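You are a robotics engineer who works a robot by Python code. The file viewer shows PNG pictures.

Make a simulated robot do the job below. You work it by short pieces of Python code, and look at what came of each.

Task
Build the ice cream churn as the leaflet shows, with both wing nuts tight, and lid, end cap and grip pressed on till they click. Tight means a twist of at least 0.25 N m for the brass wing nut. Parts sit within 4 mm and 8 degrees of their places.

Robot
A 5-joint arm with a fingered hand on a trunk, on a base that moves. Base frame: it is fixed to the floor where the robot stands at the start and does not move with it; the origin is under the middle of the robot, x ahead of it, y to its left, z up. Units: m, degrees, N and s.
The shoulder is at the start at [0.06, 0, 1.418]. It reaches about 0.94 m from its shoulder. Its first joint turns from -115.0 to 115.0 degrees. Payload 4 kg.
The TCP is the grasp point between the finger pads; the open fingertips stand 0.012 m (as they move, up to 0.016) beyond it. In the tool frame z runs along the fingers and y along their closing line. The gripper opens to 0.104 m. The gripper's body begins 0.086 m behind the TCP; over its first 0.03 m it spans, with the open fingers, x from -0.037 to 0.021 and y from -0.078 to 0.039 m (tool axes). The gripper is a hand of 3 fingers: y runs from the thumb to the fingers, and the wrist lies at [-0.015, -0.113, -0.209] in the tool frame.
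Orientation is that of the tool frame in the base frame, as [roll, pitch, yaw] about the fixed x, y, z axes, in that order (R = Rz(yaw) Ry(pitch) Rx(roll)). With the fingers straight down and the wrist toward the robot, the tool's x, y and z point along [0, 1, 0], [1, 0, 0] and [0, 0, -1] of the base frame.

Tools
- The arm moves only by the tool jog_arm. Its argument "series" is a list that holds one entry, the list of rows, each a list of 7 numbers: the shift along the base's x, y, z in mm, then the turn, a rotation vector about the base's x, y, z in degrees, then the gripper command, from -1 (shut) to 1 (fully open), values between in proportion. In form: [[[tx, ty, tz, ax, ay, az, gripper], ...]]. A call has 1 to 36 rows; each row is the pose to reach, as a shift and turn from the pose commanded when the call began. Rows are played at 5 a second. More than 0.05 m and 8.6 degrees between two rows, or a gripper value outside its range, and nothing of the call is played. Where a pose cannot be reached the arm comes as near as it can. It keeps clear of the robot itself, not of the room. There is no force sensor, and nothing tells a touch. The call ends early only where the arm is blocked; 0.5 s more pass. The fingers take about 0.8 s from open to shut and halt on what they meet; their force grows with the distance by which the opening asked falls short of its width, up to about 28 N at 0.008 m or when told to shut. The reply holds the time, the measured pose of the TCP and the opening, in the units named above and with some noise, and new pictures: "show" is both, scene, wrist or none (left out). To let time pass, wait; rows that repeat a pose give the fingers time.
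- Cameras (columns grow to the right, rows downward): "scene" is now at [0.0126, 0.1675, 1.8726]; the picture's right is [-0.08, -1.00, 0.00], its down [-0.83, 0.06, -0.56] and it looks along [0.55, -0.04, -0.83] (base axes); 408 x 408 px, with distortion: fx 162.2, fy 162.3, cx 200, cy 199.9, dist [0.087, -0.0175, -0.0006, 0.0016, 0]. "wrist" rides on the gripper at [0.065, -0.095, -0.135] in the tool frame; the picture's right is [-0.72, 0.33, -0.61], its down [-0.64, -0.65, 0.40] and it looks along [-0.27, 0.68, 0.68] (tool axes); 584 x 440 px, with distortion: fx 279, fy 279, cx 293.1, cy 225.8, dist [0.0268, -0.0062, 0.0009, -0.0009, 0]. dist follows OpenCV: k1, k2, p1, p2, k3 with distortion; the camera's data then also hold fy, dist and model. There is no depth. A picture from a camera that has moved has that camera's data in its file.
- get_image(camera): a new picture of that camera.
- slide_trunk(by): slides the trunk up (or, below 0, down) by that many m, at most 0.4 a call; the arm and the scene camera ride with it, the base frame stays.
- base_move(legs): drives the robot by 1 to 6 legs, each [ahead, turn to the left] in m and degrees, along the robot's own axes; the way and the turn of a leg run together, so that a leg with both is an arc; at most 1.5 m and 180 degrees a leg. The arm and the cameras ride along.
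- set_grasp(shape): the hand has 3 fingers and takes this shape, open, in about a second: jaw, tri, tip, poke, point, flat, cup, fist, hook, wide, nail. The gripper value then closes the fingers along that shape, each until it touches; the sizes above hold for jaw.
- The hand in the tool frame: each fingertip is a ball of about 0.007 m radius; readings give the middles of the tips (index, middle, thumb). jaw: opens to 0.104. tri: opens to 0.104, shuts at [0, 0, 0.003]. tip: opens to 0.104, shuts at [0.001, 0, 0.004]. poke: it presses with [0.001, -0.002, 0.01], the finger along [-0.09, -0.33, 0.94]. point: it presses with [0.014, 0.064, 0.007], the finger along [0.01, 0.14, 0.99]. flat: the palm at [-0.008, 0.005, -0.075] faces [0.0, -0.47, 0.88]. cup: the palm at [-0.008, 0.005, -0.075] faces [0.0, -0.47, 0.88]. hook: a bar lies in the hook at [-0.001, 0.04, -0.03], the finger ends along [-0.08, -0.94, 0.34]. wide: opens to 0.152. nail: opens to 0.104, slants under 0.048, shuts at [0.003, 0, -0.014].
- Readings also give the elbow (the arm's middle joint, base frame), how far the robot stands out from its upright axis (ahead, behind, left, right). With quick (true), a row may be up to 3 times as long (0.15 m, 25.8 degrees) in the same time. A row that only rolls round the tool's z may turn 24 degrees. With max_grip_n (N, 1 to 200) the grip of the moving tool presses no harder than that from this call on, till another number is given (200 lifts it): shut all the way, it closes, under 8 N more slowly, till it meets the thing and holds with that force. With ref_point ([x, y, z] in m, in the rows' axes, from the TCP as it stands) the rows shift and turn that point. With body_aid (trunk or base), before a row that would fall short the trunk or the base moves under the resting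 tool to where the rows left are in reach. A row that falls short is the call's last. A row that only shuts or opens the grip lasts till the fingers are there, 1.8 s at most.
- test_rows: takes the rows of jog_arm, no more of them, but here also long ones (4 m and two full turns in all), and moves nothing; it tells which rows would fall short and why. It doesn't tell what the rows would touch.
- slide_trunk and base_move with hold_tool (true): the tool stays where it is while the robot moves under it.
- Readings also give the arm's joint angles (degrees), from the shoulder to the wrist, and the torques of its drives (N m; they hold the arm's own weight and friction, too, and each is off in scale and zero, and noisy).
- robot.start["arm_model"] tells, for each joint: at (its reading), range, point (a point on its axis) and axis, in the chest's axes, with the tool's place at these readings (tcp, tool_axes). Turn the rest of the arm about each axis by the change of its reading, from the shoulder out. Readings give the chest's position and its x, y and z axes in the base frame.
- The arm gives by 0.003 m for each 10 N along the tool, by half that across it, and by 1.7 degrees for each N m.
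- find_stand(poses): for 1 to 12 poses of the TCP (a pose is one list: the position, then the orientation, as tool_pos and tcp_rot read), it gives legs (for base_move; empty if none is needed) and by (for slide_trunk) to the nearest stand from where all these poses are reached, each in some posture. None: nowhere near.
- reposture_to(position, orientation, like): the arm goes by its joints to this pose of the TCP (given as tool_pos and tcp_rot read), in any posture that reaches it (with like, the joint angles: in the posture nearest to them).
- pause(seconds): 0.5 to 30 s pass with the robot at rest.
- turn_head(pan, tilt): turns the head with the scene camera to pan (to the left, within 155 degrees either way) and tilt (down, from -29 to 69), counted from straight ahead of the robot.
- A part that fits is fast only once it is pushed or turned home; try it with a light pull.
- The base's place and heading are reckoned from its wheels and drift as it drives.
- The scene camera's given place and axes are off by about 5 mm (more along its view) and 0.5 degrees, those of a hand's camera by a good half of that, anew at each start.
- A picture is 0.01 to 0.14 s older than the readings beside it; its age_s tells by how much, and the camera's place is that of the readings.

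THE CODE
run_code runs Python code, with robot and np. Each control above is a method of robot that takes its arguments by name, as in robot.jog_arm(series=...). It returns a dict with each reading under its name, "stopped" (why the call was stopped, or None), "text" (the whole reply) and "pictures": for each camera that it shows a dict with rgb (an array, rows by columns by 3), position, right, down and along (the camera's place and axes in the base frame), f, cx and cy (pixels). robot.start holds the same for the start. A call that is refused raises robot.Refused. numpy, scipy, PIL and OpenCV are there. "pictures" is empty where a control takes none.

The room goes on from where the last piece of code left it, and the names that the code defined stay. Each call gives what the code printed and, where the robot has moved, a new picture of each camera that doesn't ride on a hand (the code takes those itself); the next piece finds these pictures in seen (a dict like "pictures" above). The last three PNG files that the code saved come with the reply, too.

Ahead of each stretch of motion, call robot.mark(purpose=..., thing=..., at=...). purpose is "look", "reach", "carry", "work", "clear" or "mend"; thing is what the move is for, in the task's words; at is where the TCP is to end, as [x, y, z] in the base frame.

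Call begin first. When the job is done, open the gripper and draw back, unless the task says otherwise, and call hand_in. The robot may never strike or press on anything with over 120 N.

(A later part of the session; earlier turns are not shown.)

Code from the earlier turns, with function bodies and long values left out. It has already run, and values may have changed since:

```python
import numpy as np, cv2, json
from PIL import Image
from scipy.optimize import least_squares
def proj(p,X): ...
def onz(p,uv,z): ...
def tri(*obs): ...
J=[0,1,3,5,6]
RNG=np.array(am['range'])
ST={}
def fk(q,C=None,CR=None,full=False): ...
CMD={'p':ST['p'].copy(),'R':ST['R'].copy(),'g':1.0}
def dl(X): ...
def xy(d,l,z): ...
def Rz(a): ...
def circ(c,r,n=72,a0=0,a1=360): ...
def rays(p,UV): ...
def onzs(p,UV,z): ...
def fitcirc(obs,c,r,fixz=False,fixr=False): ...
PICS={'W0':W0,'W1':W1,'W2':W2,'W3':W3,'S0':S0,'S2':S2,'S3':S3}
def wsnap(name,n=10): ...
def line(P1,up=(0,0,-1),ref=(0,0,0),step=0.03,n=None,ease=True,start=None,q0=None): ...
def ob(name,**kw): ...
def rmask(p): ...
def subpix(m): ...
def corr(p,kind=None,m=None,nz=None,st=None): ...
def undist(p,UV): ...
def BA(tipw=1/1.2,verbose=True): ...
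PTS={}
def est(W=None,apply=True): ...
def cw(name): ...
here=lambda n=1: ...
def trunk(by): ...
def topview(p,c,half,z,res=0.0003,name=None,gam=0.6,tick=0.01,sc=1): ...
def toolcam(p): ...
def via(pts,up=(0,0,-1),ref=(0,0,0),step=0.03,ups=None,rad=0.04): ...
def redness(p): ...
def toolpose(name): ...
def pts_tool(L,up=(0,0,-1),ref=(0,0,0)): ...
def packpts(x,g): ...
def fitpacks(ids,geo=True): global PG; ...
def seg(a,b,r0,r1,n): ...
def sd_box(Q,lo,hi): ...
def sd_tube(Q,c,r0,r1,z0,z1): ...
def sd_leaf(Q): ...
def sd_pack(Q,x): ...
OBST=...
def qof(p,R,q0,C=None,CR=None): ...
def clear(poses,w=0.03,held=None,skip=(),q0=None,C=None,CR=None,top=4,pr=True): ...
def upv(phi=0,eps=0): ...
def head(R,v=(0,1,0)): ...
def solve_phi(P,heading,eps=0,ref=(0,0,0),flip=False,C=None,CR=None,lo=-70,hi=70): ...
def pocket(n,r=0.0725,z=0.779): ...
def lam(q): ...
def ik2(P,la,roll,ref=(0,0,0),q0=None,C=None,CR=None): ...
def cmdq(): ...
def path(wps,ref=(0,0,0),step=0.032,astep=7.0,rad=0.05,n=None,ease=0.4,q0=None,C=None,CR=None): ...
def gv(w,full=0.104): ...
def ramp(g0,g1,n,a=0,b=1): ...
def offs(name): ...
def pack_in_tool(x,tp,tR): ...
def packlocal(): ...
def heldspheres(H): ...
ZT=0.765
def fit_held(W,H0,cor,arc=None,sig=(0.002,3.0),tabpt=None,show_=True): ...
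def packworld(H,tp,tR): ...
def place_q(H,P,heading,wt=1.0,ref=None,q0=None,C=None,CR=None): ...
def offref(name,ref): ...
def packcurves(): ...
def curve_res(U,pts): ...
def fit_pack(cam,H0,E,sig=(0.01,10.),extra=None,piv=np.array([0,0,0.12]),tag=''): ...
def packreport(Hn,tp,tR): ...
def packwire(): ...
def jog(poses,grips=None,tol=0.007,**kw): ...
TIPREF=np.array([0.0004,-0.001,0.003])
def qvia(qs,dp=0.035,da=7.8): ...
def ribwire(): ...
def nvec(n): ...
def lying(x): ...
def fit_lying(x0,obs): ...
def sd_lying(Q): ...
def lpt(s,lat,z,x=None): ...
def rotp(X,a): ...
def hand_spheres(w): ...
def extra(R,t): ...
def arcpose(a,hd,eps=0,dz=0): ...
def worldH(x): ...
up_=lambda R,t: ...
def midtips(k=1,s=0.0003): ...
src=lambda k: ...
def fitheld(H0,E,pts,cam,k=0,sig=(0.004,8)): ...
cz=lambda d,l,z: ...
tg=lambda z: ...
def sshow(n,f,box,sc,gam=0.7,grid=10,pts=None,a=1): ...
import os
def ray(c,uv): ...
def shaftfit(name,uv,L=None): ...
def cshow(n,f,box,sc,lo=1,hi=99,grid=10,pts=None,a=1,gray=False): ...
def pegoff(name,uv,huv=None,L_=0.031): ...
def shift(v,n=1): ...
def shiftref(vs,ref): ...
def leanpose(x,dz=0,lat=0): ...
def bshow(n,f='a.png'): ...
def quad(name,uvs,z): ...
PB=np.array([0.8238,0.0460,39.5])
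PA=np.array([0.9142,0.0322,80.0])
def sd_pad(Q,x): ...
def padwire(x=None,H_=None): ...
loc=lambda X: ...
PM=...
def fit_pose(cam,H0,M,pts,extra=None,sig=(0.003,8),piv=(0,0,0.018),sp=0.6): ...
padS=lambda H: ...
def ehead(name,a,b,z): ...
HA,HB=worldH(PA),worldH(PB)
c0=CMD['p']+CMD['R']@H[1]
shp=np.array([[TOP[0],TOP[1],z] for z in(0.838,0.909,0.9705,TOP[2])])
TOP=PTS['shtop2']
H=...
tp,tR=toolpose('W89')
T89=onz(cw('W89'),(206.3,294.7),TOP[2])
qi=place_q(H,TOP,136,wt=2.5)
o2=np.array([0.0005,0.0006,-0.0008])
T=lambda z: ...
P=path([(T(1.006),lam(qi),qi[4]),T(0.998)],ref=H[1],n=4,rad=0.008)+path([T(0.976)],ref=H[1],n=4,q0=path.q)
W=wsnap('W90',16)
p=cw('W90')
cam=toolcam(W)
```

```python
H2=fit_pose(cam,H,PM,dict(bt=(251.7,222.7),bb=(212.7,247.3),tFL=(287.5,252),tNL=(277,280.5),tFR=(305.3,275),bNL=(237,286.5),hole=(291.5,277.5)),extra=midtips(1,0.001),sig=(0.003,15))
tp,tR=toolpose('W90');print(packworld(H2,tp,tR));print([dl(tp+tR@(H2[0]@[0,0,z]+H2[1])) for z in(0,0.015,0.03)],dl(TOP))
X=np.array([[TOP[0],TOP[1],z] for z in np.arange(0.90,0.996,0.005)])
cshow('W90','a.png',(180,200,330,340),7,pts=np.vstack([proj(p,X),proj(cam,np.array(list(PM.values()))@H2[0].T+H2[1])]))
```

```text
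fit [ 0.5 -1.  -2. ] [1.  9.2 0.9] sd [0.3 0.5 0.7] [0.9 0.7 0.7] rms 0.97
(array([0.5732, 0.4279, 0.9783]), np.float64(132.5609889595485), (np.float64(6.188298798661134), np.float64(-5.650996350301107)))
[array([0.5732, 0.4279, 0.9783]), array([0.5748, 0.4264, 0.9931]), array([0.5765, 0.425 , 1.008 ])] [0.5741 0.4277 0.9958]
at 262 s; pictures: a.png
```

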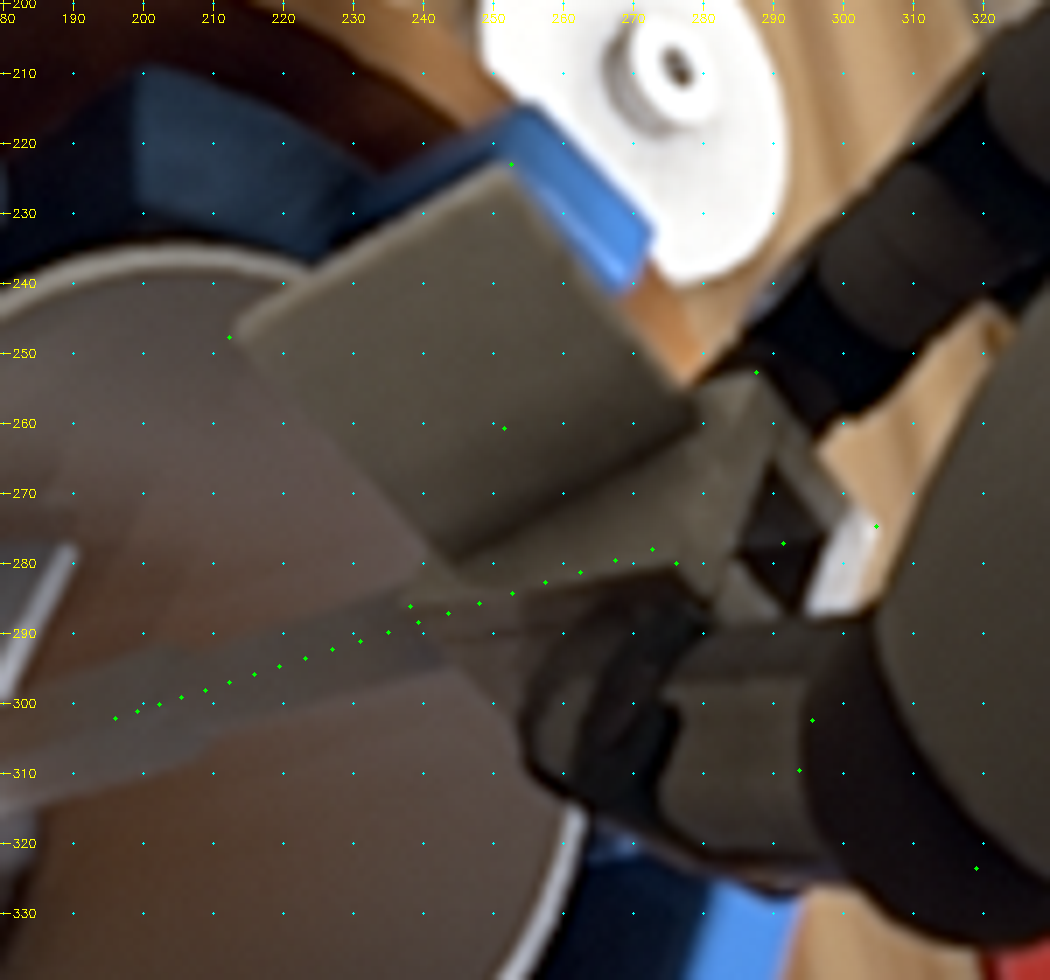

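```python
H=H2;mid=H[0]@[0,0,0.016]+H[1];o2=0.5*offref('W90',mid)+0.5*(ST['p']-CMD['p']);print(o2)
qi=place_q(H,TOP,139.5,wt=0.5,ref=mid);print(lam(qi))
T=lambda z:np.array([TOP[0],TOP[1],z+0.016])-o2
P=path([(T(0.973),lam(qi),qi[4]),T(0.938)],ref=mid,n=7,rad=0.004);clear(P,0.03,top=3)
jog(P,-1);print(ST['fingertips'])
W=wsnap('W91',16);p=cw('W91');cam=toolcam(W)
cshow('W91','a.png',(180,200,340,340),6.5,pts=np.vstack([proj(p,TOP[None])[None],proj(cam,np.array(list(PM.values()))@H[0].T+H[1])]))
```

```text
[ 0.0011 -0.0019 -0.0011]
place [-34.2  51.7 140.8 -54.  -20.7] tilt [ 1.  -2.6] yaw err 0.5 pos [ 0. -0.  0.]
41.55492083839931
clear: [('shaft', 2, 6, [-0.01, 0.006, -0.041]), ('pack3', 39, 6, [0.001, 0.028, -0.01]), ('can', 39, 6, [0.0, -0.027, -0.01])]
t 263.3 dl [0.5784 0.4289 0.9602] err [ 0.7 -2.2  1.8] [-0.1 -0.3 -0.2] w 0.013 q [-34.2  60.1 136.4 -58.3 -20.7] tq [ 0.45 -9.73  0.33  0.12 -0.06] zc 1.3755
[[0.0012, 0.0124, 0.0044], [-0.009, -0.0012, -0.0592], [0.002, -0.0183, 0.0037]]
W91 vs cmd: read [ 0.7 -2.2  1.8] [-0.14 -0.26 -0.22] cam [ 0.4 -0.9  2.8] [ 0.07 -0.37 -0.1 ] fk [ 0.9 -2.1  2.6] [ 0.07 -0.29 -0.34]
at 263 s; pictures: scene, a.png
```

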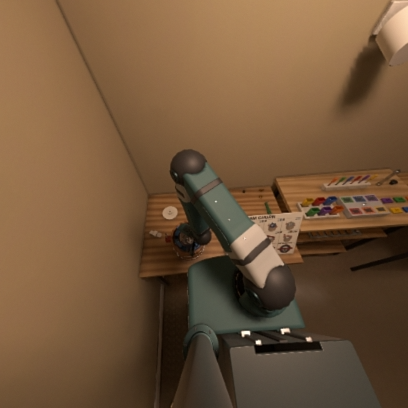

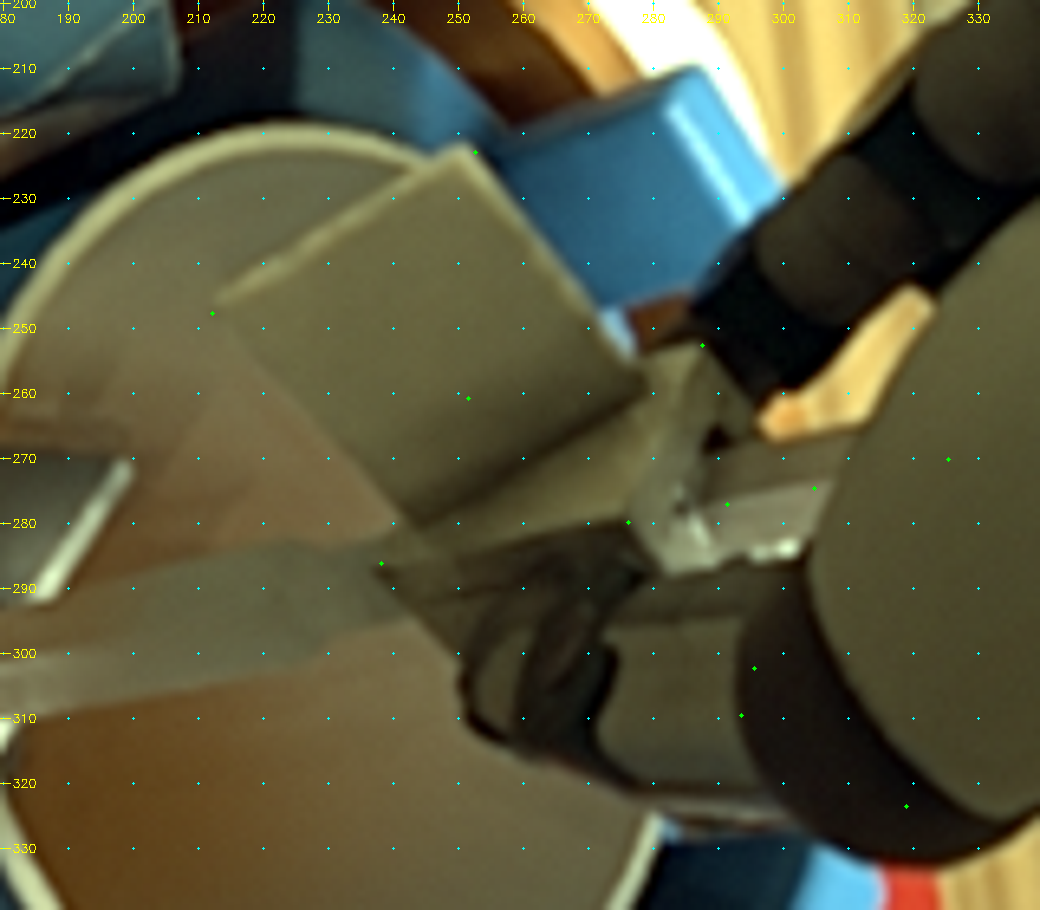

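```python
robot.mark(purpose='clear',thing='paddle',at=list(map(float,CMD['p']+[0,0,0.02])))
P=shiftref([[0,0,0.005],[0,0,0.005],[0,0,0.012]],TIPREF)
jog(P,[-1,gv(0.032),gv(0.032)],max_grip_n=200)
W=wsnap('W92',16);p=cw('W92')
cshow('W92','a.png',(130,200,340,370),5.5,pts=np.vstack([proj(p,shp),proj(p,padwire(H_=worldH([0.575,0.4278,139,0.838])))]))
```

```text
t 265.1 dl [0.5768 0.4301 0.9702] err [-0.6 -0.6 -0.2] [ 0.1 -0.3 -0.3] w 0.0301 q [-34.3  58.1 137.8 -57.7 -20.7] tq [ -0.01 -11.97   0.29  -0.2   -0.03] zc 1.3752
W92 vs cmd: read [-0.6 -0.6 -0.2] [ 0.15 -0.3  -0.26] cam [-0.7 -0.5  0.7] [ 0.11 -0.31 -0.17] fk [-0.2 -1.7  0.3] [ 0.08 -0.27 -0.22]
at 265 s; pictures: scene, a.png
```

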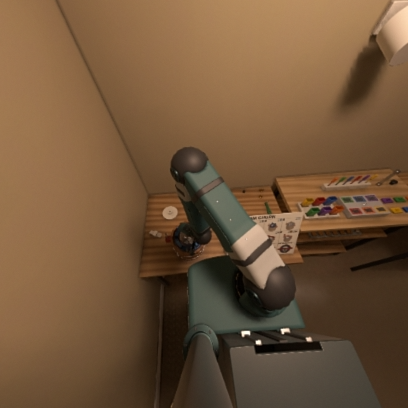

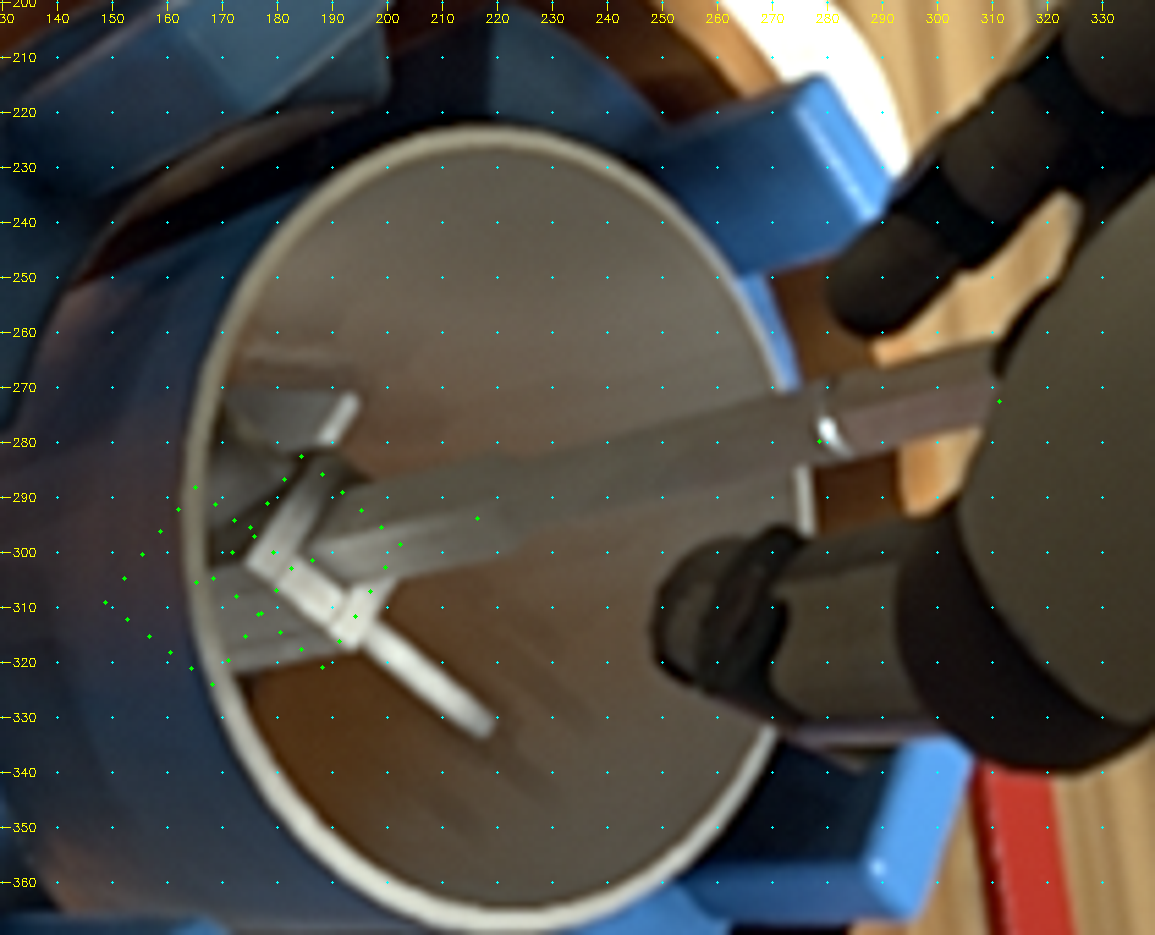

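```python
print(ehead('W92',(174.5,302),(193.5,318),0.871))
sp=np.array([TOP[0],TOP[1],TOP[2]-0.0125]);o2=np.array([0.0003,-0.0003,-0.0008])
solve_phi(sp-o2,49,eps=25,ref=TIPREF,lo=-40,hi=10);qt=solve_phi.q
f0=CMD['p']+CMD['R']@TIPREF
P=path([(sp-o2,lam(qt)+20,qt[4]),(sp-o2,lam(qt),qt[4])],ref=TIPREF,rad=0.01,astep=7.5);print(len(P))
robot.mark(purpose='reach',thing='shaft',at=list(map(float,sp)))
jog(P,ramp(gv(0.032),gv(0.024),len(P),0.3,1.0))
W=wsnap('W93',16);p=cw('W93')
cshow('W93','a.png',(180,200,330,340),7,pts=proj(p,shp))
tp,tR=toolpose('W93');T_=np.array(ST['fingertips'])[[0,2]]@tR.T+tp;print(dl(T_),dl(T_.mean(0)))
```

```text
(np.float64(138.6), np.float64(21.5))
5
t 266.5 dl [0.5753 0.4292 0.9853] err [-0.1 -0.2 -1.2] [ 0.  -0.1 -0.2] w 0.0267 q [-34.   48.7 124.4  -5.7 -18. ] tq [  0.   -14.    -2.36  -0.27  -0.05] zc 1.3744
W93 vs cmd: read [-0.1 -0.2 -1.2] [ 0.   -0.07 -0.2 ] cam [ 0.8  0.2 -0.2] [ 0.08 -0.03 -0.11] fk [ 0.2 -1.1 -1.8] [ 0.02 -0.04 -0.27]
[[0.5866 0.4415 0.9747]
 [0.564  0.415  0.9913]] [0.5753 0.4283 0.983 ]
at 266 s; pictures: scene, a.png
```

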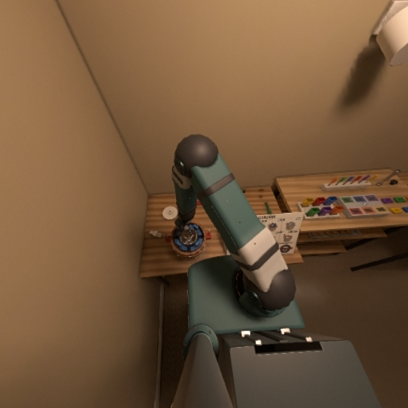

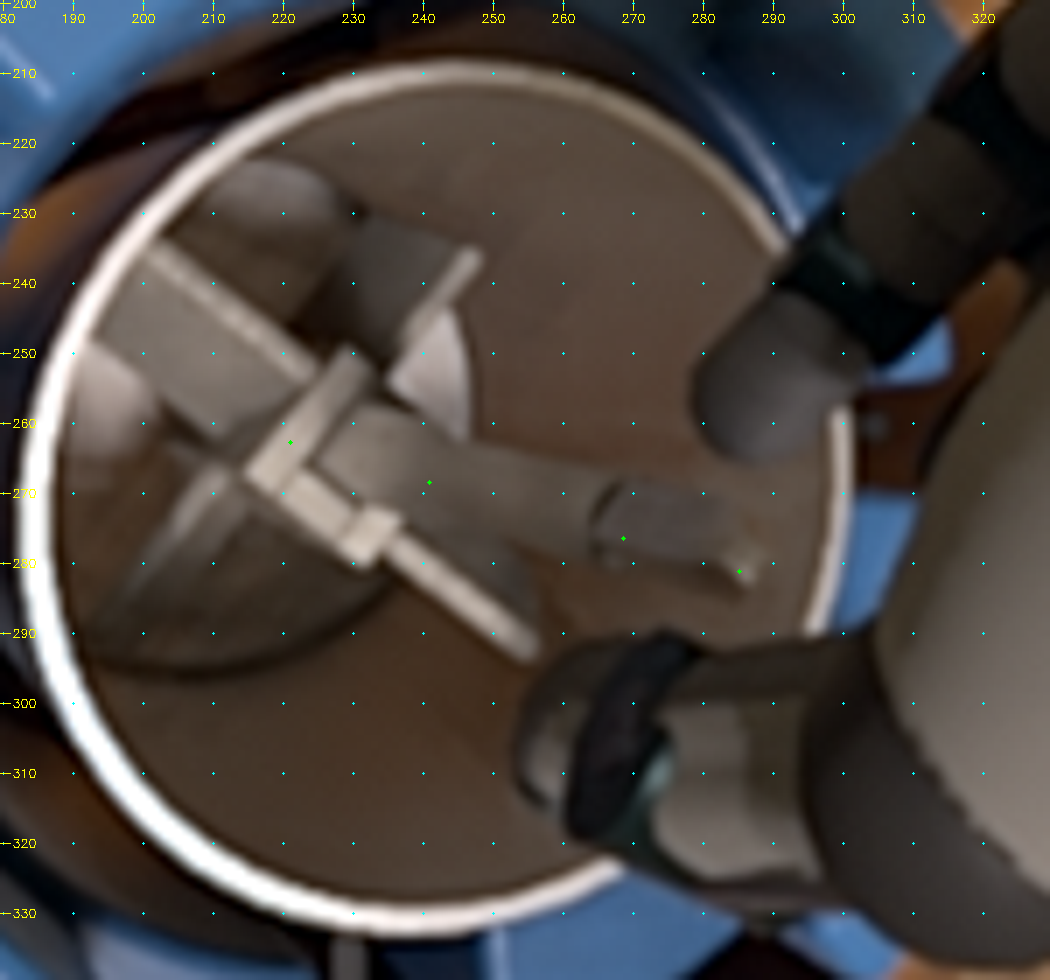

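```python
print(ehead('W93',(229.3,248.7),(214,267.3),0.871),ehead('W93',(214,267.3),(231.7,281.3),0.871),ehead('W93',(247.3,235.7),(237.3,249),0.838),ehead('W93',(201,235.5),(224,253.5),0.869),ehead('W93',(234,277),(255.5,293),0.869))
robot.mark(purpose='work',thing='shaft',at=list(map(float,sp)))
jog(here(1),-1,max_grip_n=4);f=np.array(ST['fingertips']);print(f)
assert abs(f[0,0]-f[2,0])<0.005 and f[0,1]-f[2,1]>0.0155
P=[]
for s in np.linspace(0,1,9)[1:]:
    s=0.6*s+0.4*(3*s*s-2*s**3);solve_phi(sp-o2-s*np.array([0,0.0015,0]),49+(95-49)*s,eps=25+4*s,ref=TIPREF,lo=-40,hi=10);P.append(fk(solve_phi.q))
jog(P,-1);print(ST['fingertips'])
W=wsnap('W94',16);p=cw('W94')
cshow('W94','a.png',(160,180,330,340),6.5,pts=np.vstack([proj(p,shp),proj(p,padwire(H_=worldH([0.575,0.4278,0,0.8405])))]))
```

```text
(np.float64(49.5), np.float64(23.0)) (np.float64(139.2), np.float64(22.9)) (np.float64(51.6), np.float64(19.1)) (np.float64(140.6), np.float64(28.5)) (np.float64(141.2), np.float64(29.2))
t 268.0 dl [0.5761 0.4271 0.9852] err [ 0.2 -2.5 -1.3] [ 0.  -0.1 -0.3] w 0.0099 q [-34.   48.7 124.5  -5.9 -18.1] tq [  0.48 -14.15  -2.32  -0.31  -0.08] zc 1.3743
[[ 0.001   0.0103  0.0033]
 [-0.009  -0.003  -0.0493]
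 [ 0.     -0.0101  0.0025]]
Traceback (most recent call last):
  File "code172", line 7, in <module>
    s=0.6*s+0.4*(3*s*s-2*s**3);solve_phi(sp-o2-s*np.array([0,0.0015,0]),49+(95-49)*s,eps=25+4*s,ref=TIPREF,lo=-40,hi=10);P.append(fk(solve_phi.q))
                               ~~~~~~~~~^^^^^^^^^^^^^^^^^^^^^^^^^^^^^^^^^^^^^^^^^^^^^^^^^^^^^^^^^^^^^^^^^^^^^^^^^^^^^^^^
  File "code32", line 59, in solve_phi
    ph=brentq(f,lo,hi,xtol=1e-3);f(ph);return ph
ValueError: f(a) and f(b) must have different signs
at 268 s; pictures: scene
```

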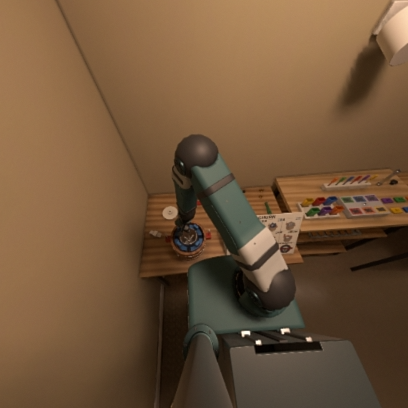

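```python
def solve_he(P,heading,eps,ref=TIPREF,q0=None,C=None,CR=None):
    "joints with ref at P, closing line at that heading and lowered by eps"
    q0=cmdq() if q0 is None else np.array(q0,float);ref=np.array(ref,float)
    def f(q):
        p,R=fk(q,C,CR);return np.r_[(p+R@ref-P)*1e3,(head(R)-heading+180)%360-180,np.degrees(-np.arcsin(R[2,1]))-eps]
    lo=RNG[J,0]+.2;lo[2]=13;s=least_squares(f,np.clip(q0,lo+.1,RNG[J,1]-.3),bounds=(lo,RNG[J,1]-.2),x_scale=50);solve_he.e=np.linalg.norm(s.fun);return s.x
P=[];q=cmdq()
for s in np.linspace(0,1,9)[1:]:
    s=0.6*s+0.4*(3*s*s-2*s**3);q=solve_he(sp-o2-s*np.array([0,0.002,0]),49+(95-49)*s,25+4*s,q0=q);assert solve_he.e<0.05;P.append(fk(q))
print(q,lam(q));clear(P,0.01,skip=('shaft',))
jog(P,-1);print(ST['fingertips'])
W=wsnap('W94',16);p=cw('W94')
cshow('W94','a.png',(160,180,330,340),6.5,pts=np.vstack([proj(p,shp),proj(p,padwire(H_=worldH([0.575,0.4278,0,0.8405])))]))
```

```text
[-38.8039  48.23   129.7065 -14.9378 -67.1105] 17.001292190108813
clear: [('pack1', 51, 7, [0.003, 0.034, -0.035]), ('pack3', 55, 0, [0.002, 0.027, -0.022]), ('can', 58, 7, [0.001, 0.019, -0.01]), ('studL', 61, 4, [0.005, 0.032, -0.05])]
t 270.8 dl [0.5736 0.427  0.9849] err [-0.3 -1.2 -1.4] [ 0.2 -0.3 -0.3] w 0.0083 q [-38.6  48.7 129.8 -15.7 -67.1] tq [  0.49 -13.09  -1.75  -0.22  -0.08] zc 1.3744
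[[0.002, 0.0098, 0.0038], [-0.0088, -0.0028, -0.0551], [0.0012, -0.0111, 0.0024]]
W94 vs cmd: read [-0.3 -1.2 -1.4] [ 0.21 -0.28 -0.25] cam [ 2.3 -2.4 -0.8] [ 0.17 -0.26 -0.08] fk [-0.7 -1.7 -2.5] [ 0.09 -0.19 -0.21]
at 271 s; pictures: scene, a.png
```

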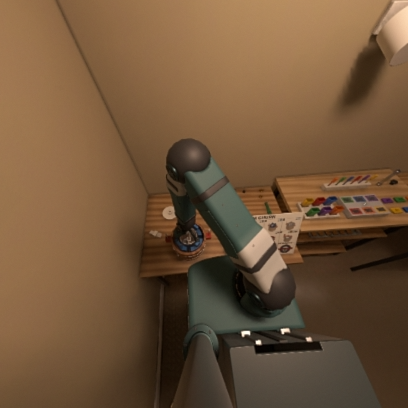

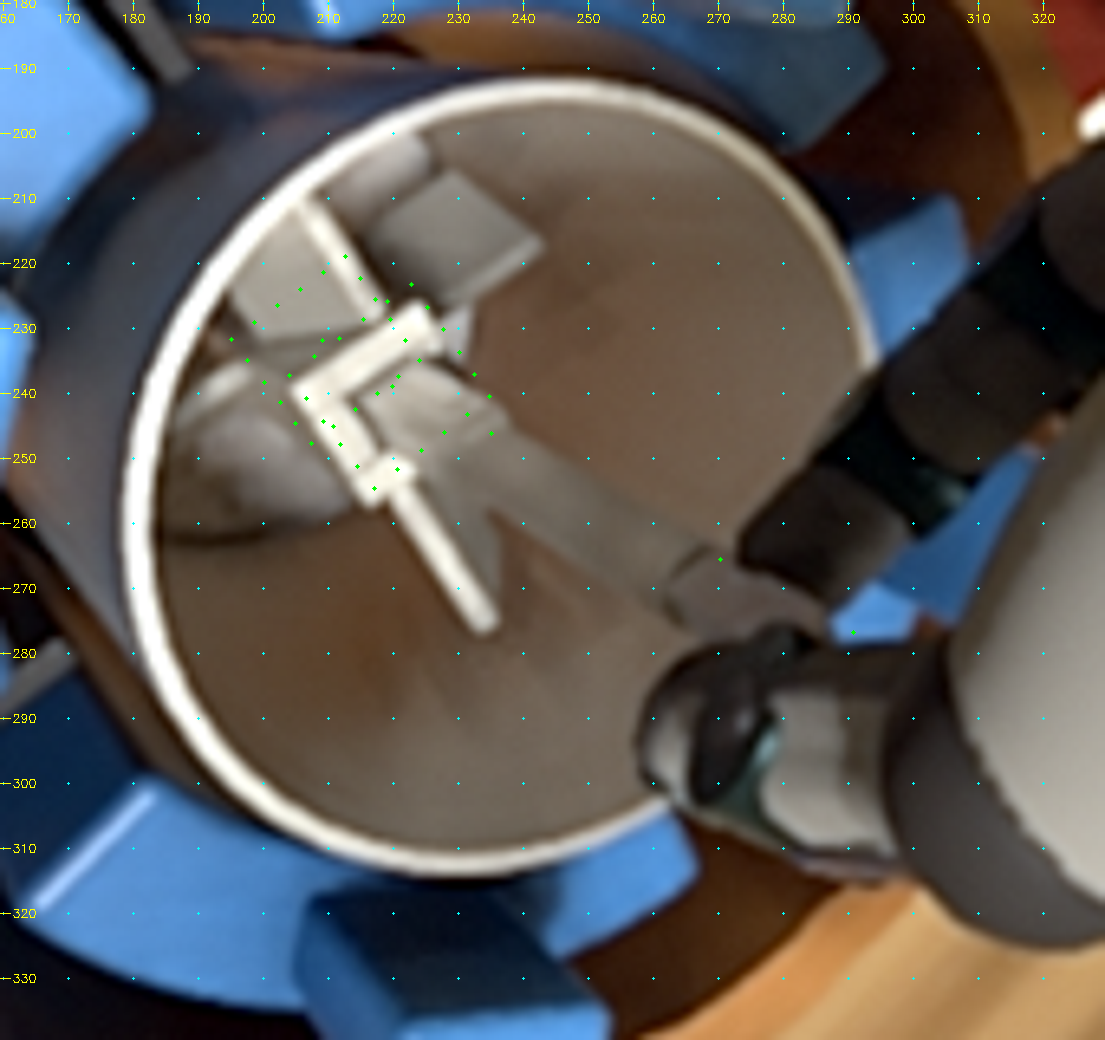

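```python
print(ehead('W94',(224,225.3),(203.7,239.3),0.871),ehead('W94',(203.7,239.3),(216.3,258),0.871),ehead('W94',(206.3,210.5),(218,227.5),0.869),ehead('W94',(220,254.5),(235,276),0.869))
for n in PICS:
    if n[0]=='W' and int(n[1:])>=31:
        c=cw(n);X=xy(0.668,0.657,0.776);uv=proj(c,X);dep=(X-c['position'])@c['along']
        if dep>0.05 and 10<uv[0]<574 and 10<uv[1]<430: print(n,uv.round(),round(dep,2),dl(c['position']).round(2),end=' | ')
print(dl(PTS['padC']))
cC=xy(0.668,0.657,0.794)
for hd,eps,w,ref in((71,25,0.04,[0,0.027,0.004]),(71,18,0.04,[0,0.027,0.004]),(-19,27,0.08,[0,0.047,0.004]),(-19,30,0.08,[0,0.047,0.004]),(-19,30,0.04,[0,0.027,0.004])):
    q=solve_he(cC+0.012*nvec(-19),hd,eps,ref,q0=[-45,80,70,10,-30 if hd>0 else 60]);print(hd,eps,q.round(1),round(lam(q),1),round(solve_he.e,2),end=' ');clear([fk(q)],w,q0=q,top=4)
for eps in(26,29):
    q=solve_he(xy(0.692,0.649,0.783),-19,eps,q0=[-45,80,70,10,60]);print(eps,q.round(1),round(lam(q),1),end=' ');clear([fk(q)],0.034,q0=q)
```

```text
(np.float64(87.6), np.float64(23.0)) (np.float64(177.0), np.float64(22.9)) (np.float64(179.1), np.float64(20.1)) (np.float64(178.3), np.float64(29.3))
W31 [325.  19.] 0.33 [0.66 0.4  1.11] | W36 [ 11. 161.] 0.11 [0.7  0.35 1.06] | W39 [209. 225.] 0.53 [0.41 0.46 1.22] | W40 [217. 210.] 0.49 [0.41 0.45 1.17] | W41 [247. 179.] 0.42 [0.41 0.45 1.06] | W49 [115. 115.] 0.43 [0.48 0.38 1.2 ] | W50 [131. 105.] 0.4 [0.48 0.39 1.15] | W51 [174.  64.] 0.35 [0.48 0.38 1.04] | W62 [125. 244.] 0.43 [0.47 0.43 1.18] | W63 [118. 234.] 0.41 [0.48 0.43 1.16] | W64 [120. 229.] 0.42 [0.47 0.42 1.16] | W65 [114. 238.] 0.41 [0.48 0.43 1.16] | W66 [114. 238.] 0.41 [0.48 0.43 1.16] | W67 [116. 238.] 0.41 [0.48 0.43 1.16] | W68 [115. 237.] 0.41 [0.48 0.43 1.16] | W69 [114. 237.] 0.41 [0.48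 0.43 1.16] | W70 [117. 238.] 0.41 [0.48 0.43 1.16] | W71 [123. 233.] 0.42 [0.47 0.43 1.16] | W72 [ 98. 240.] 0.39 [0.51 0.43 1.16] | W73 [ 93. 243.] 0.38 [0.52 0.44 1.16] | W74 [120. 232.] 0.41 [0.47 0.43 1.15] | W75 [118. 226.] 0.4 [0.48 0.43 1.14] | W76 [118. 223.] 0.4 [0.47 0.43 1.13] | W77 [121. 237.] 0.42 [0.47 0.43 1.17] | W80 [ 93. 223.] 0.4 [0.53 0.44 1.19] | W81 [125. 193.] 0.4 [0.5  0.44 1.15] | W82 [121. 175.] 0.37 [0.5  0.44 1.11] | W83 [114. 160.] 0.35 [0.5  0.44 1.09] | W84 [339. 191.] 0.47 [0.47 0.39 1.12] | W85 [245.  89.] 0.4 [0.51 0.46 1.15] | W86 [207.  89.] 0.42 [0.52 0.44 1.18] | W89 [141. 152.] 0.41 [0.48 0.43 1.16] | W90 [181. 150.] 0.43 [0.45 0.42 1.12] | W91 [204. 143.] 0.41 [0.44 0.41 1.07] | W92 [200. 146.] 0.42 [0.44 0.41 1.08] | W93 [274. 102.] 0.42 [0.5  0.45 1.15] | W94 [339. 186.] 0.47 [0.47 0.39 1.13] | [0.8048 0.397  0.794 ]
71 25 [-46.6  91.9  55.7  18.9 -29.2] 13.5 0.0 clear: [('table', 31, 0, [0.001, 0.032, -0.01]), ('wall', 31, 0, [-0.006, 0.014, -0.1]), ('studL', 47, 0, [0.068, -0.103, -0.143]), ('lugs', 65, 0, [0.068, -0.103, -0.143])]
71 18 [-46.7  88.9  65.9   3.8 -30.7] 21.5 0.0 clear: [('studL', 30, 0, [0.068, -0.103, -0.143]), ('table', 32, 0, [0.001, 0.032, -0.01]), ('wall', 41, 0, [-0.006, 0.014, -0.1]), ('lugs', 41, 0, [0.068, -0.103, -0.143])]
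-19 27 [-47.1  89.4  83.6 -31.6  89.3] 38.6 0.92 clear: [('studL', -39, 0, [-0.015, -0.092, -0.181]), ('lugs', -17, 0, [-0.014, -0.045, -0.139]), ('bucket', -5, 0, [-0.014, -0.045, -0.139]), ('pack1', 16, 0, [-0.015, -0.113, -0.209])]
-19 30 [-46.8  85.8  76.5  -4.2  78.8] 21.9 0.0 clear: [('studL', 1, 0, [-0.015, -0.092, -0.181]), ('table', 31, 0, [0.001, 0.05, -0.01]), ('lugs', 31, 0, [-0.014, -0.045, -0.139]), ('bucket', 41, 0, [-0.014, -0.045, -0.139])]
-19 30 [-45.3  88.2  70.7   1.6  75.4] 19.5 0.0 clear: [('studL', 17, 0, [-0.015, -0.092, -0.181]), ('table', 30, 0, [0.001, 0.032, -0.01]), ('lugs', 40, 0, [-0.015, -0.07, -0.153]), ('bucket', 46, 0, [-0.014, -0.045, -0.139])]
26 [-42.2  94.2  67.8 -11.3  77.3] 29.3 clear: [('studL', -2, 0, [-0.015, -0.113, -0.209]), ('table', 6, 0, [0.001, 0.03, -0.01]), ('bucket', 10, 0, [-0.015, -0.07, -0.153]), ('pack3', 14, 0, [-0.015, -0.113, -0.209])]
29 [-42.1  94.7  59.7   6.3  71.6] 19.3 clear: [('table', 6, 0, [0.001, 0.03, -0.01]), ('studL', 32, 0, [-0.015, -0.113, -0.209]), ('bucket', 42, 0, [-0.015, -0.07, -0.153]), ('lid', 47, 0, [0.005, 0.037, -0.05])]
at 271 s; pictures: none, as the robot has not moved
```

```python
def multi(names,X,f='a.png',half=28,sc=9,ptsf=None,gam=0.9):
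    tiles=[]
    for n in names:
        u=proj(cw(n),X);box=(int(u[0])-half,int(u[1])-half,int(u[0])+half,int(u[1])+half)
        sshow(n,'t1.png',box,sc,gam=gam,pts=None if ptsf is None else proj(cw(n),ptsf));a=np.array(Image.open('t1.png'));cv2.putText(a,n,(a.shape[1]-50,a.shape[0]-8),0,0.5,(255,255,0),1);tiles.append(a)
    while len(tiles)%3: tiles.append(tiles[0]*0)
    Image.fromarray(np.vstack([np.hstack(tiles[i:i+3]) for i in range(0,len(tiles),3)])).save(f);os.remove('t1.png')
multi(['W41','W51','W83','W85','W89','W94'],xy(0.668,0.657,0.776),half=30,sc=8)
```

```text
at 271 s; pictures: a.png
```

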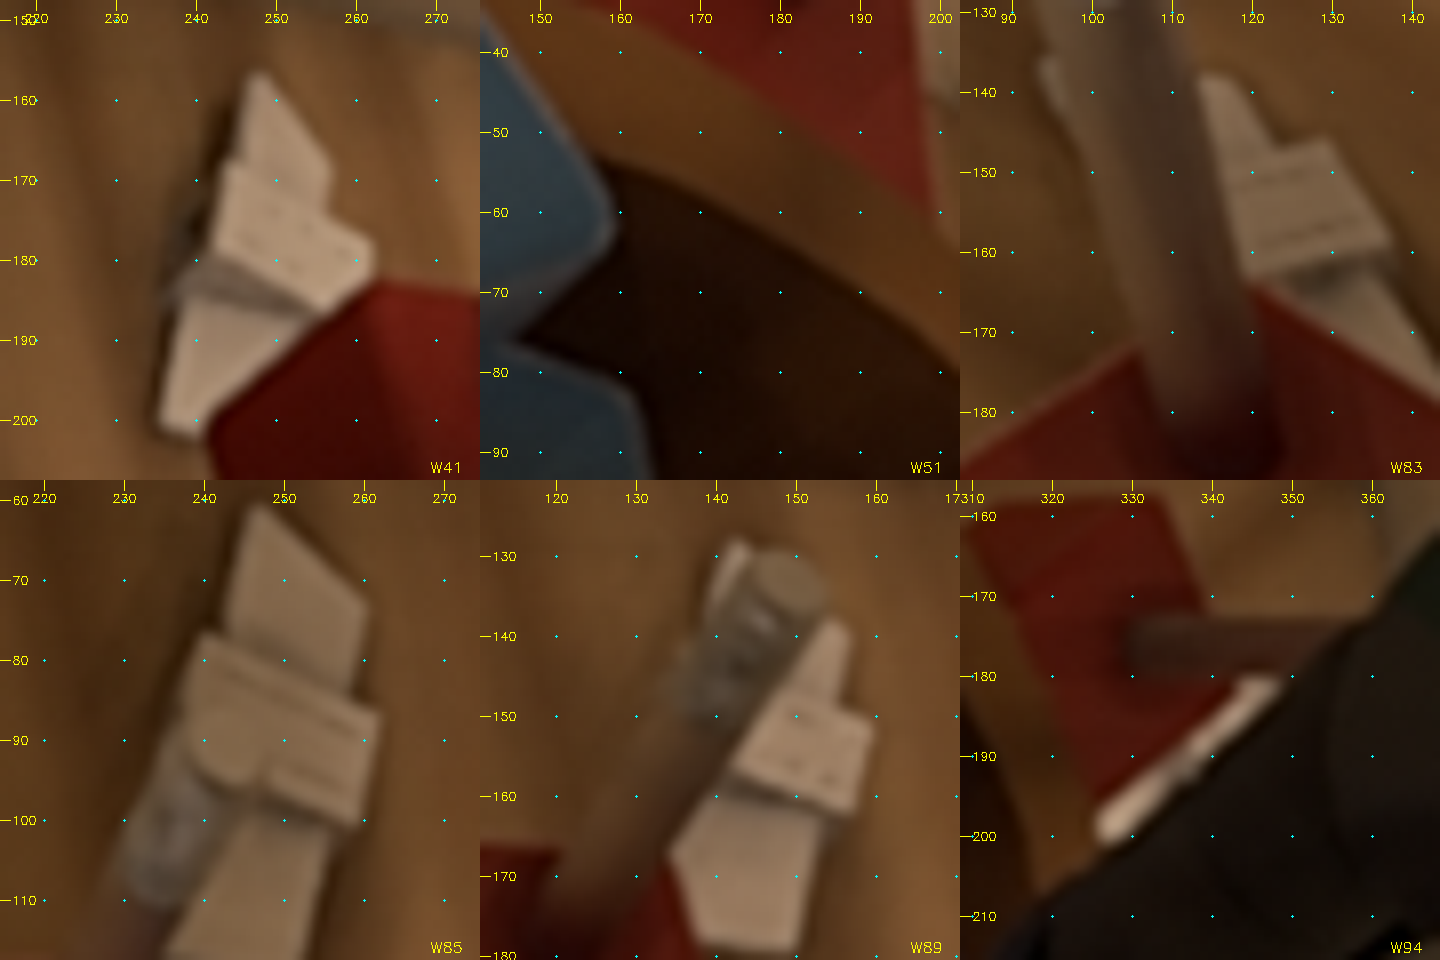

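```python
for uv in((239.7,76.3),(262.3,86.5),(259.5,101)): print(dl(onz(cw('W85'),uv,0.786)))
IX=np.array([0.0,0.0265,0.004])
cC=xy(0.669,0.658,0.822)+0.012*nvec(-19)
qc=solve_he(cC,71,23,IX,q0=[-45,80,70,10,-30]);print(qc,lam(qc))
f0=CMD['p']+CMD['R']@TIPREF;pc=fk(qc)[0]+fk(qc)[1]@TIPREF
P=here(1)+path([f0+[0,0,0.04],(xy(0.665,0.60,1.015),lam(qc),qc[4]),pc+[0,0,0.07],pc],ref=TIPREF,rad=0.05,step=0.036)
print(len(P));assert clear(P[2:],0.04,top=5)>0.006
robot.mark(purpose='clear',thing='shaft',at=list(map(float,f0+[0,0,0.04])))
jog(P[:3],gv(0.024),max_grip_n=200)
robot.mark(purpose='mend',thing='paddle',at=list(map(float,pc-[0,0,0.03])))
jog(P[3:],ramp(gv(0.024),gv(0.04),len(P)-3,0.1,0.5));print(ST['fingertips'])
W=wsnap('W95',24);p=cw('W95')
cshow('W95','a.png',(170,170,340,350),6.5,lo=0.5,hi=99.8)
```

```text
[0.66   0.6688 0.786 ]
[0.6906 0.6555 0.786 ]
[0.6814 0.6347 0.786 ]
[-46.6455  86.0238  63.8241  14.3923 -29.6614] 15.759731800181669
13
clear: [('wall', 32, 10, [-0.006, 0.014, -0.1]), ('studL', 42, 2, [0.001, 0.032, -0.01]), ('shaft', 45, 0, [0.001, 0.032, -0.01]), ('table', 59, 10, [0.001, 0.032, -0.01]), ('lugs', 73, 9, [0.0, -0.041, -0.035])]
t 272.5 dl [0.5837 0.4442 1.0232] err [ 0.3 -1.9 -2.2] [ 0.  -0.1 -0.1] w 0.0246 q [-39.4  41.9 129.1  -7.8 -63.5] tq [  0.92 -13.81  -2.41  -0.34  -0.09] zc 1.3743
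t 275.6 dl [0.6723 0.6304 0.8353] err [-0.6 -2.2 -0.7] [-0.  -0.1 -0.3] w 0.0391 q [-46.5  85.9  64.5  13.8 -29.5] tq [  0.38 -19.39  -5.3   -0.3   -0.07] zc 1.3744
[[0.0001, 0.0258, 0.0039], [-0.0092, -0.0034, -0.0474], [-0.0002, -0.0281, 0.0029]]
W95 vs cmd: read [-0.6 -2.2 -0.7] [-0.02 -0.07 -0.3 ] cam [-0.2 -2.6 -0.5] [ 0.07  0.02 -0.3 ] fk [-1.5 -2.5 -1.3] [ 0.05 -0.01 -0.3 ]
at 276 s; pictures: scene, a.png
```

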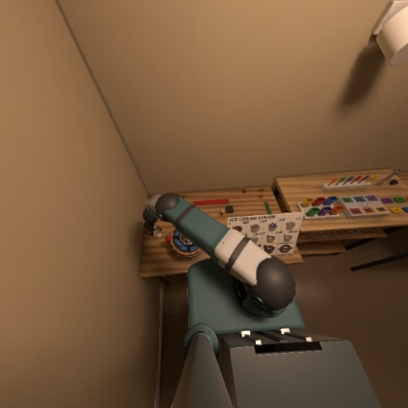

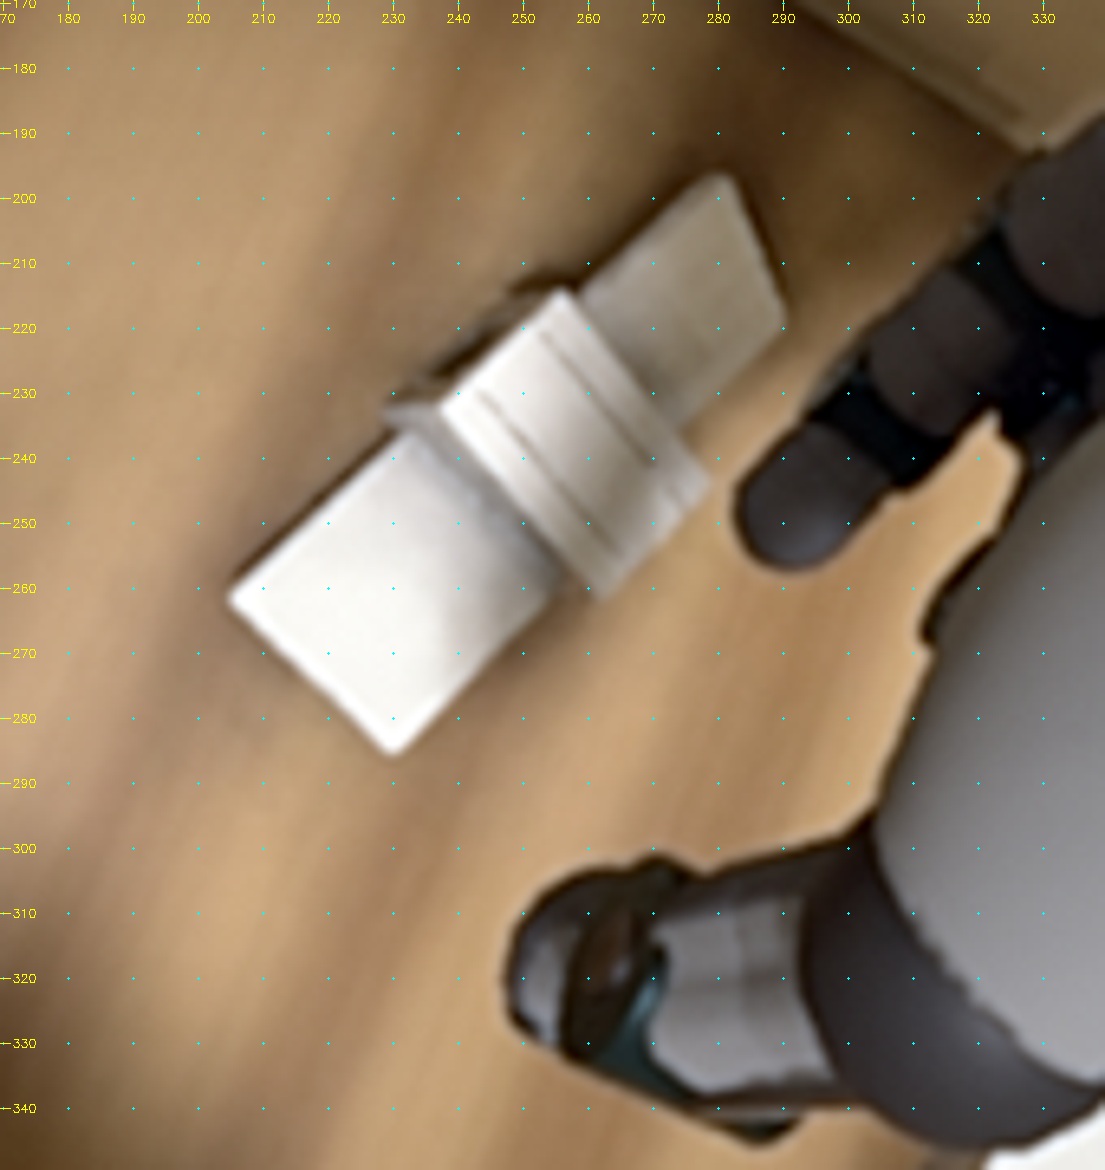

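```python
cC_,hC=quad('W95',[(256,213.3),(279.3,243.7),(262.3,262.3),(236.7,232.5)],0.786)
print(dl(tri((cw('W95'),(256,213.3)),(cw('W85'),(239.7,76.3)))[0]),dl(tri((cw('W95'),(279.3,243.7)),(cw('W85'),(262.3,86.5)))[0]))
print(ehead('W95',(281,196),(204.5,261.5),0.777))
tp,tR=toolpose('W95');print(dl(np.array(ST['fingertips'])@tR.T+tp))
```

```text
W95 c [0.6704 0.655 ] sides [32.7 21.5 32.4 22.3] heading mod 90 65.8
[0.6644 0.675  0.775 ] [0.6939 0.6594 0.7785]
(np.float64(62.7), np.float64(85.3))
[[0.6806 0.6509 0.8219]
 [0.6801 0.6441 0.8813]
 [0.6645 0.6044 0.8439]]
at 276 s; pictures: none, as the robot has not moved
```

```python
IX=np.array(ST['fingertips'][0]);nC=nvec(-24.2);PV=xy(cC_[0],cC_[1],ZT)+0.0157*nC
O=offref('W95',IX)*np.array([1,0.8,1]);print(O)
q0=cmdq()
def ixpose(X,Zh):
    q,e_=ik2(PV+X*nC+[0,0,Zh]-O,lam(q0),q0[4],IX,q0=q0);assert e_<3e-4;return fk(q)
P=[ixpose(-0.004,0.043),ixpose(-0.005,0.032),ixpose(-0.005,0.0275),ixpose(-0.005,0.025)]
for th in (8,18,28,38,47,56,64,72):
    t=np.radians(th);a=0.005+0.006*t;h=0.025-0.0025*th/70;P.append(ixpose(-a*np.cos(t)+h*np.sin(t),a*np.sin(t)+h*np.cos(t)))
P+=[ixpose(0.024,0.016),ixpose(0.031,0.016)]
clear(P,0.04)
robot.mark(purpose='mend',thing='paddle',at=list(map(float,P[-1][0])))
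jog(P[:4],gv(0.04));print(ST['fingertips'])
PR=P[4:]
W=wsnap('W96',12)
cshow('W96','a.png',(200,190,350,330),7,lo=0.5,hi=99.8)
```

```text
[-0.0001 -0.0021 -0.0004]
clear: [('table', 18, 12, [0.001, 0.032, -0.01]), ('wall', 33, 3, [-0.006, 0.014, -0.1]), ('studL', 38, 11, [0.068, -0.103, -0.143]), ('lugs', 45, 13, [0.068, -0.103, -0.143])]
t 276.7 dl [0.6732 0.6301 0.8051] err [ 0.7 -2.   1. ] [ 0.1 -0.  -0.3] w 0.0385 q [-46.4  91.6  58.1  14.5 -29.5] tq [ -0.04 -17.58  -3.95  -0.2   -0.05] zc 1.3744
[[0.0003, 0.0262, 0.0038], [-0.0092, -0.0034, -0.0474], [-0.0002, -0.0281, 0.0029]]
W96 vs cmd: read [ 0.7 -2.   1. ] [ 0.12 -0.04 -0.35] cam [ 0.8 -1.7  0.3] [ 0.19 -0.07 -0.21] fk [-0.2 -2.4 -0.6] [ 0.06 -0.02 -0.36]
at 277 s; pictures: scene, a.png
```

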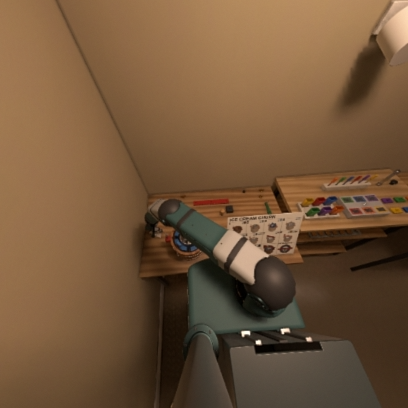

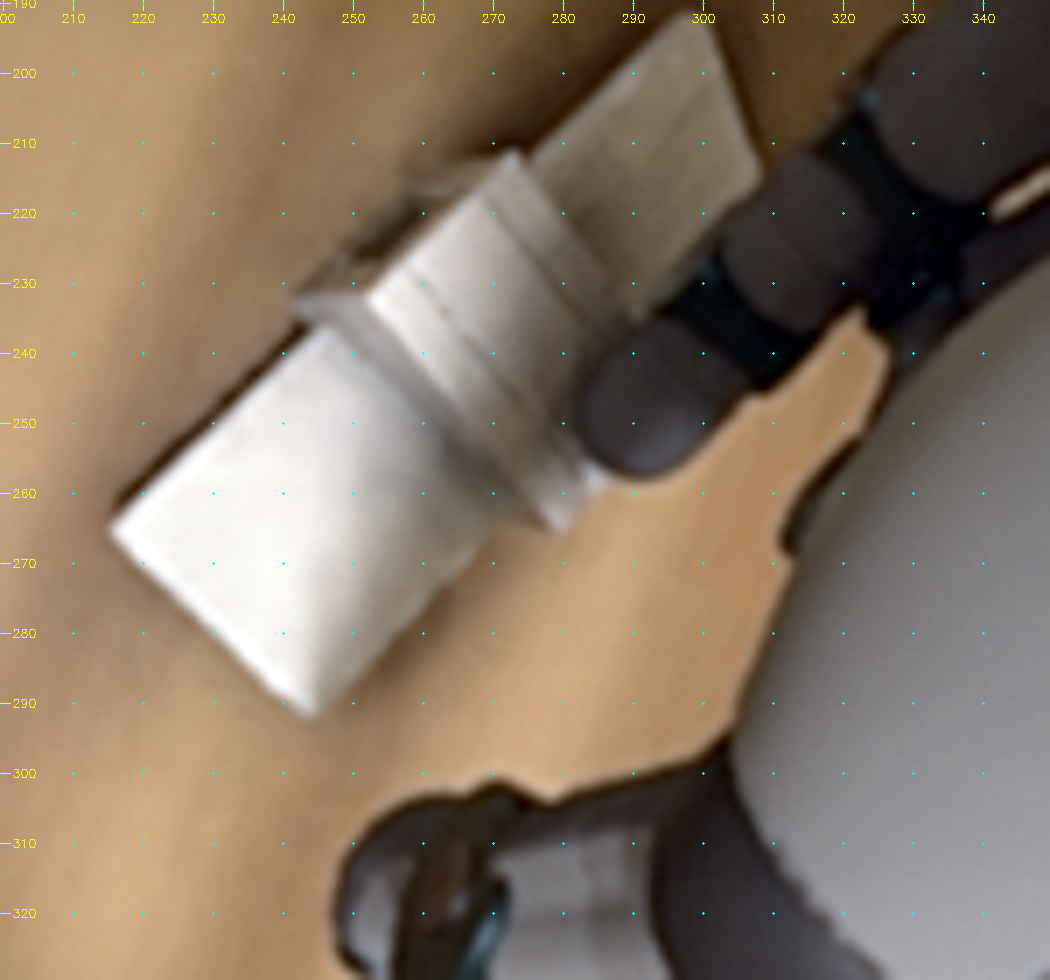

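```python
jog(PR,gv(0.04));print(ST['fingertips'])
W=wsnap('W97',20)
cshow('W97','a.png',(170,170,350,340),6,lo=0.5,hi=99.8)
```

```text
t 279.2 dl [0.7048 0.6149 0.7931] err [ 0.4 -2.8 -2. ] [ 0.1 -0.  -0.4] w 0.0452 q [-43.2  95.7  50.4  17.9 -29.5] tq [  0.96 -19.25  -5.81  -0.28  -0.1 ] zc 1.376
[[-0.0014, 0.0322, 0.0051], [-0.0092, -0.0034, -0.0474], [-0.0002, -0.0281, 0.0029]]
W97 vs cmd: read [ 0.4 -2.8 -2. ] [ 0.12 -0.04 -0.38] cam [ 2.2 -2.3 -2.2] [ 0.17 -0.15 -0.15] fk [ 1.4 -1.8  0.1] [ 0.15 -0.21 -0.39]
at 279 s; pictures: scene, a.png
```

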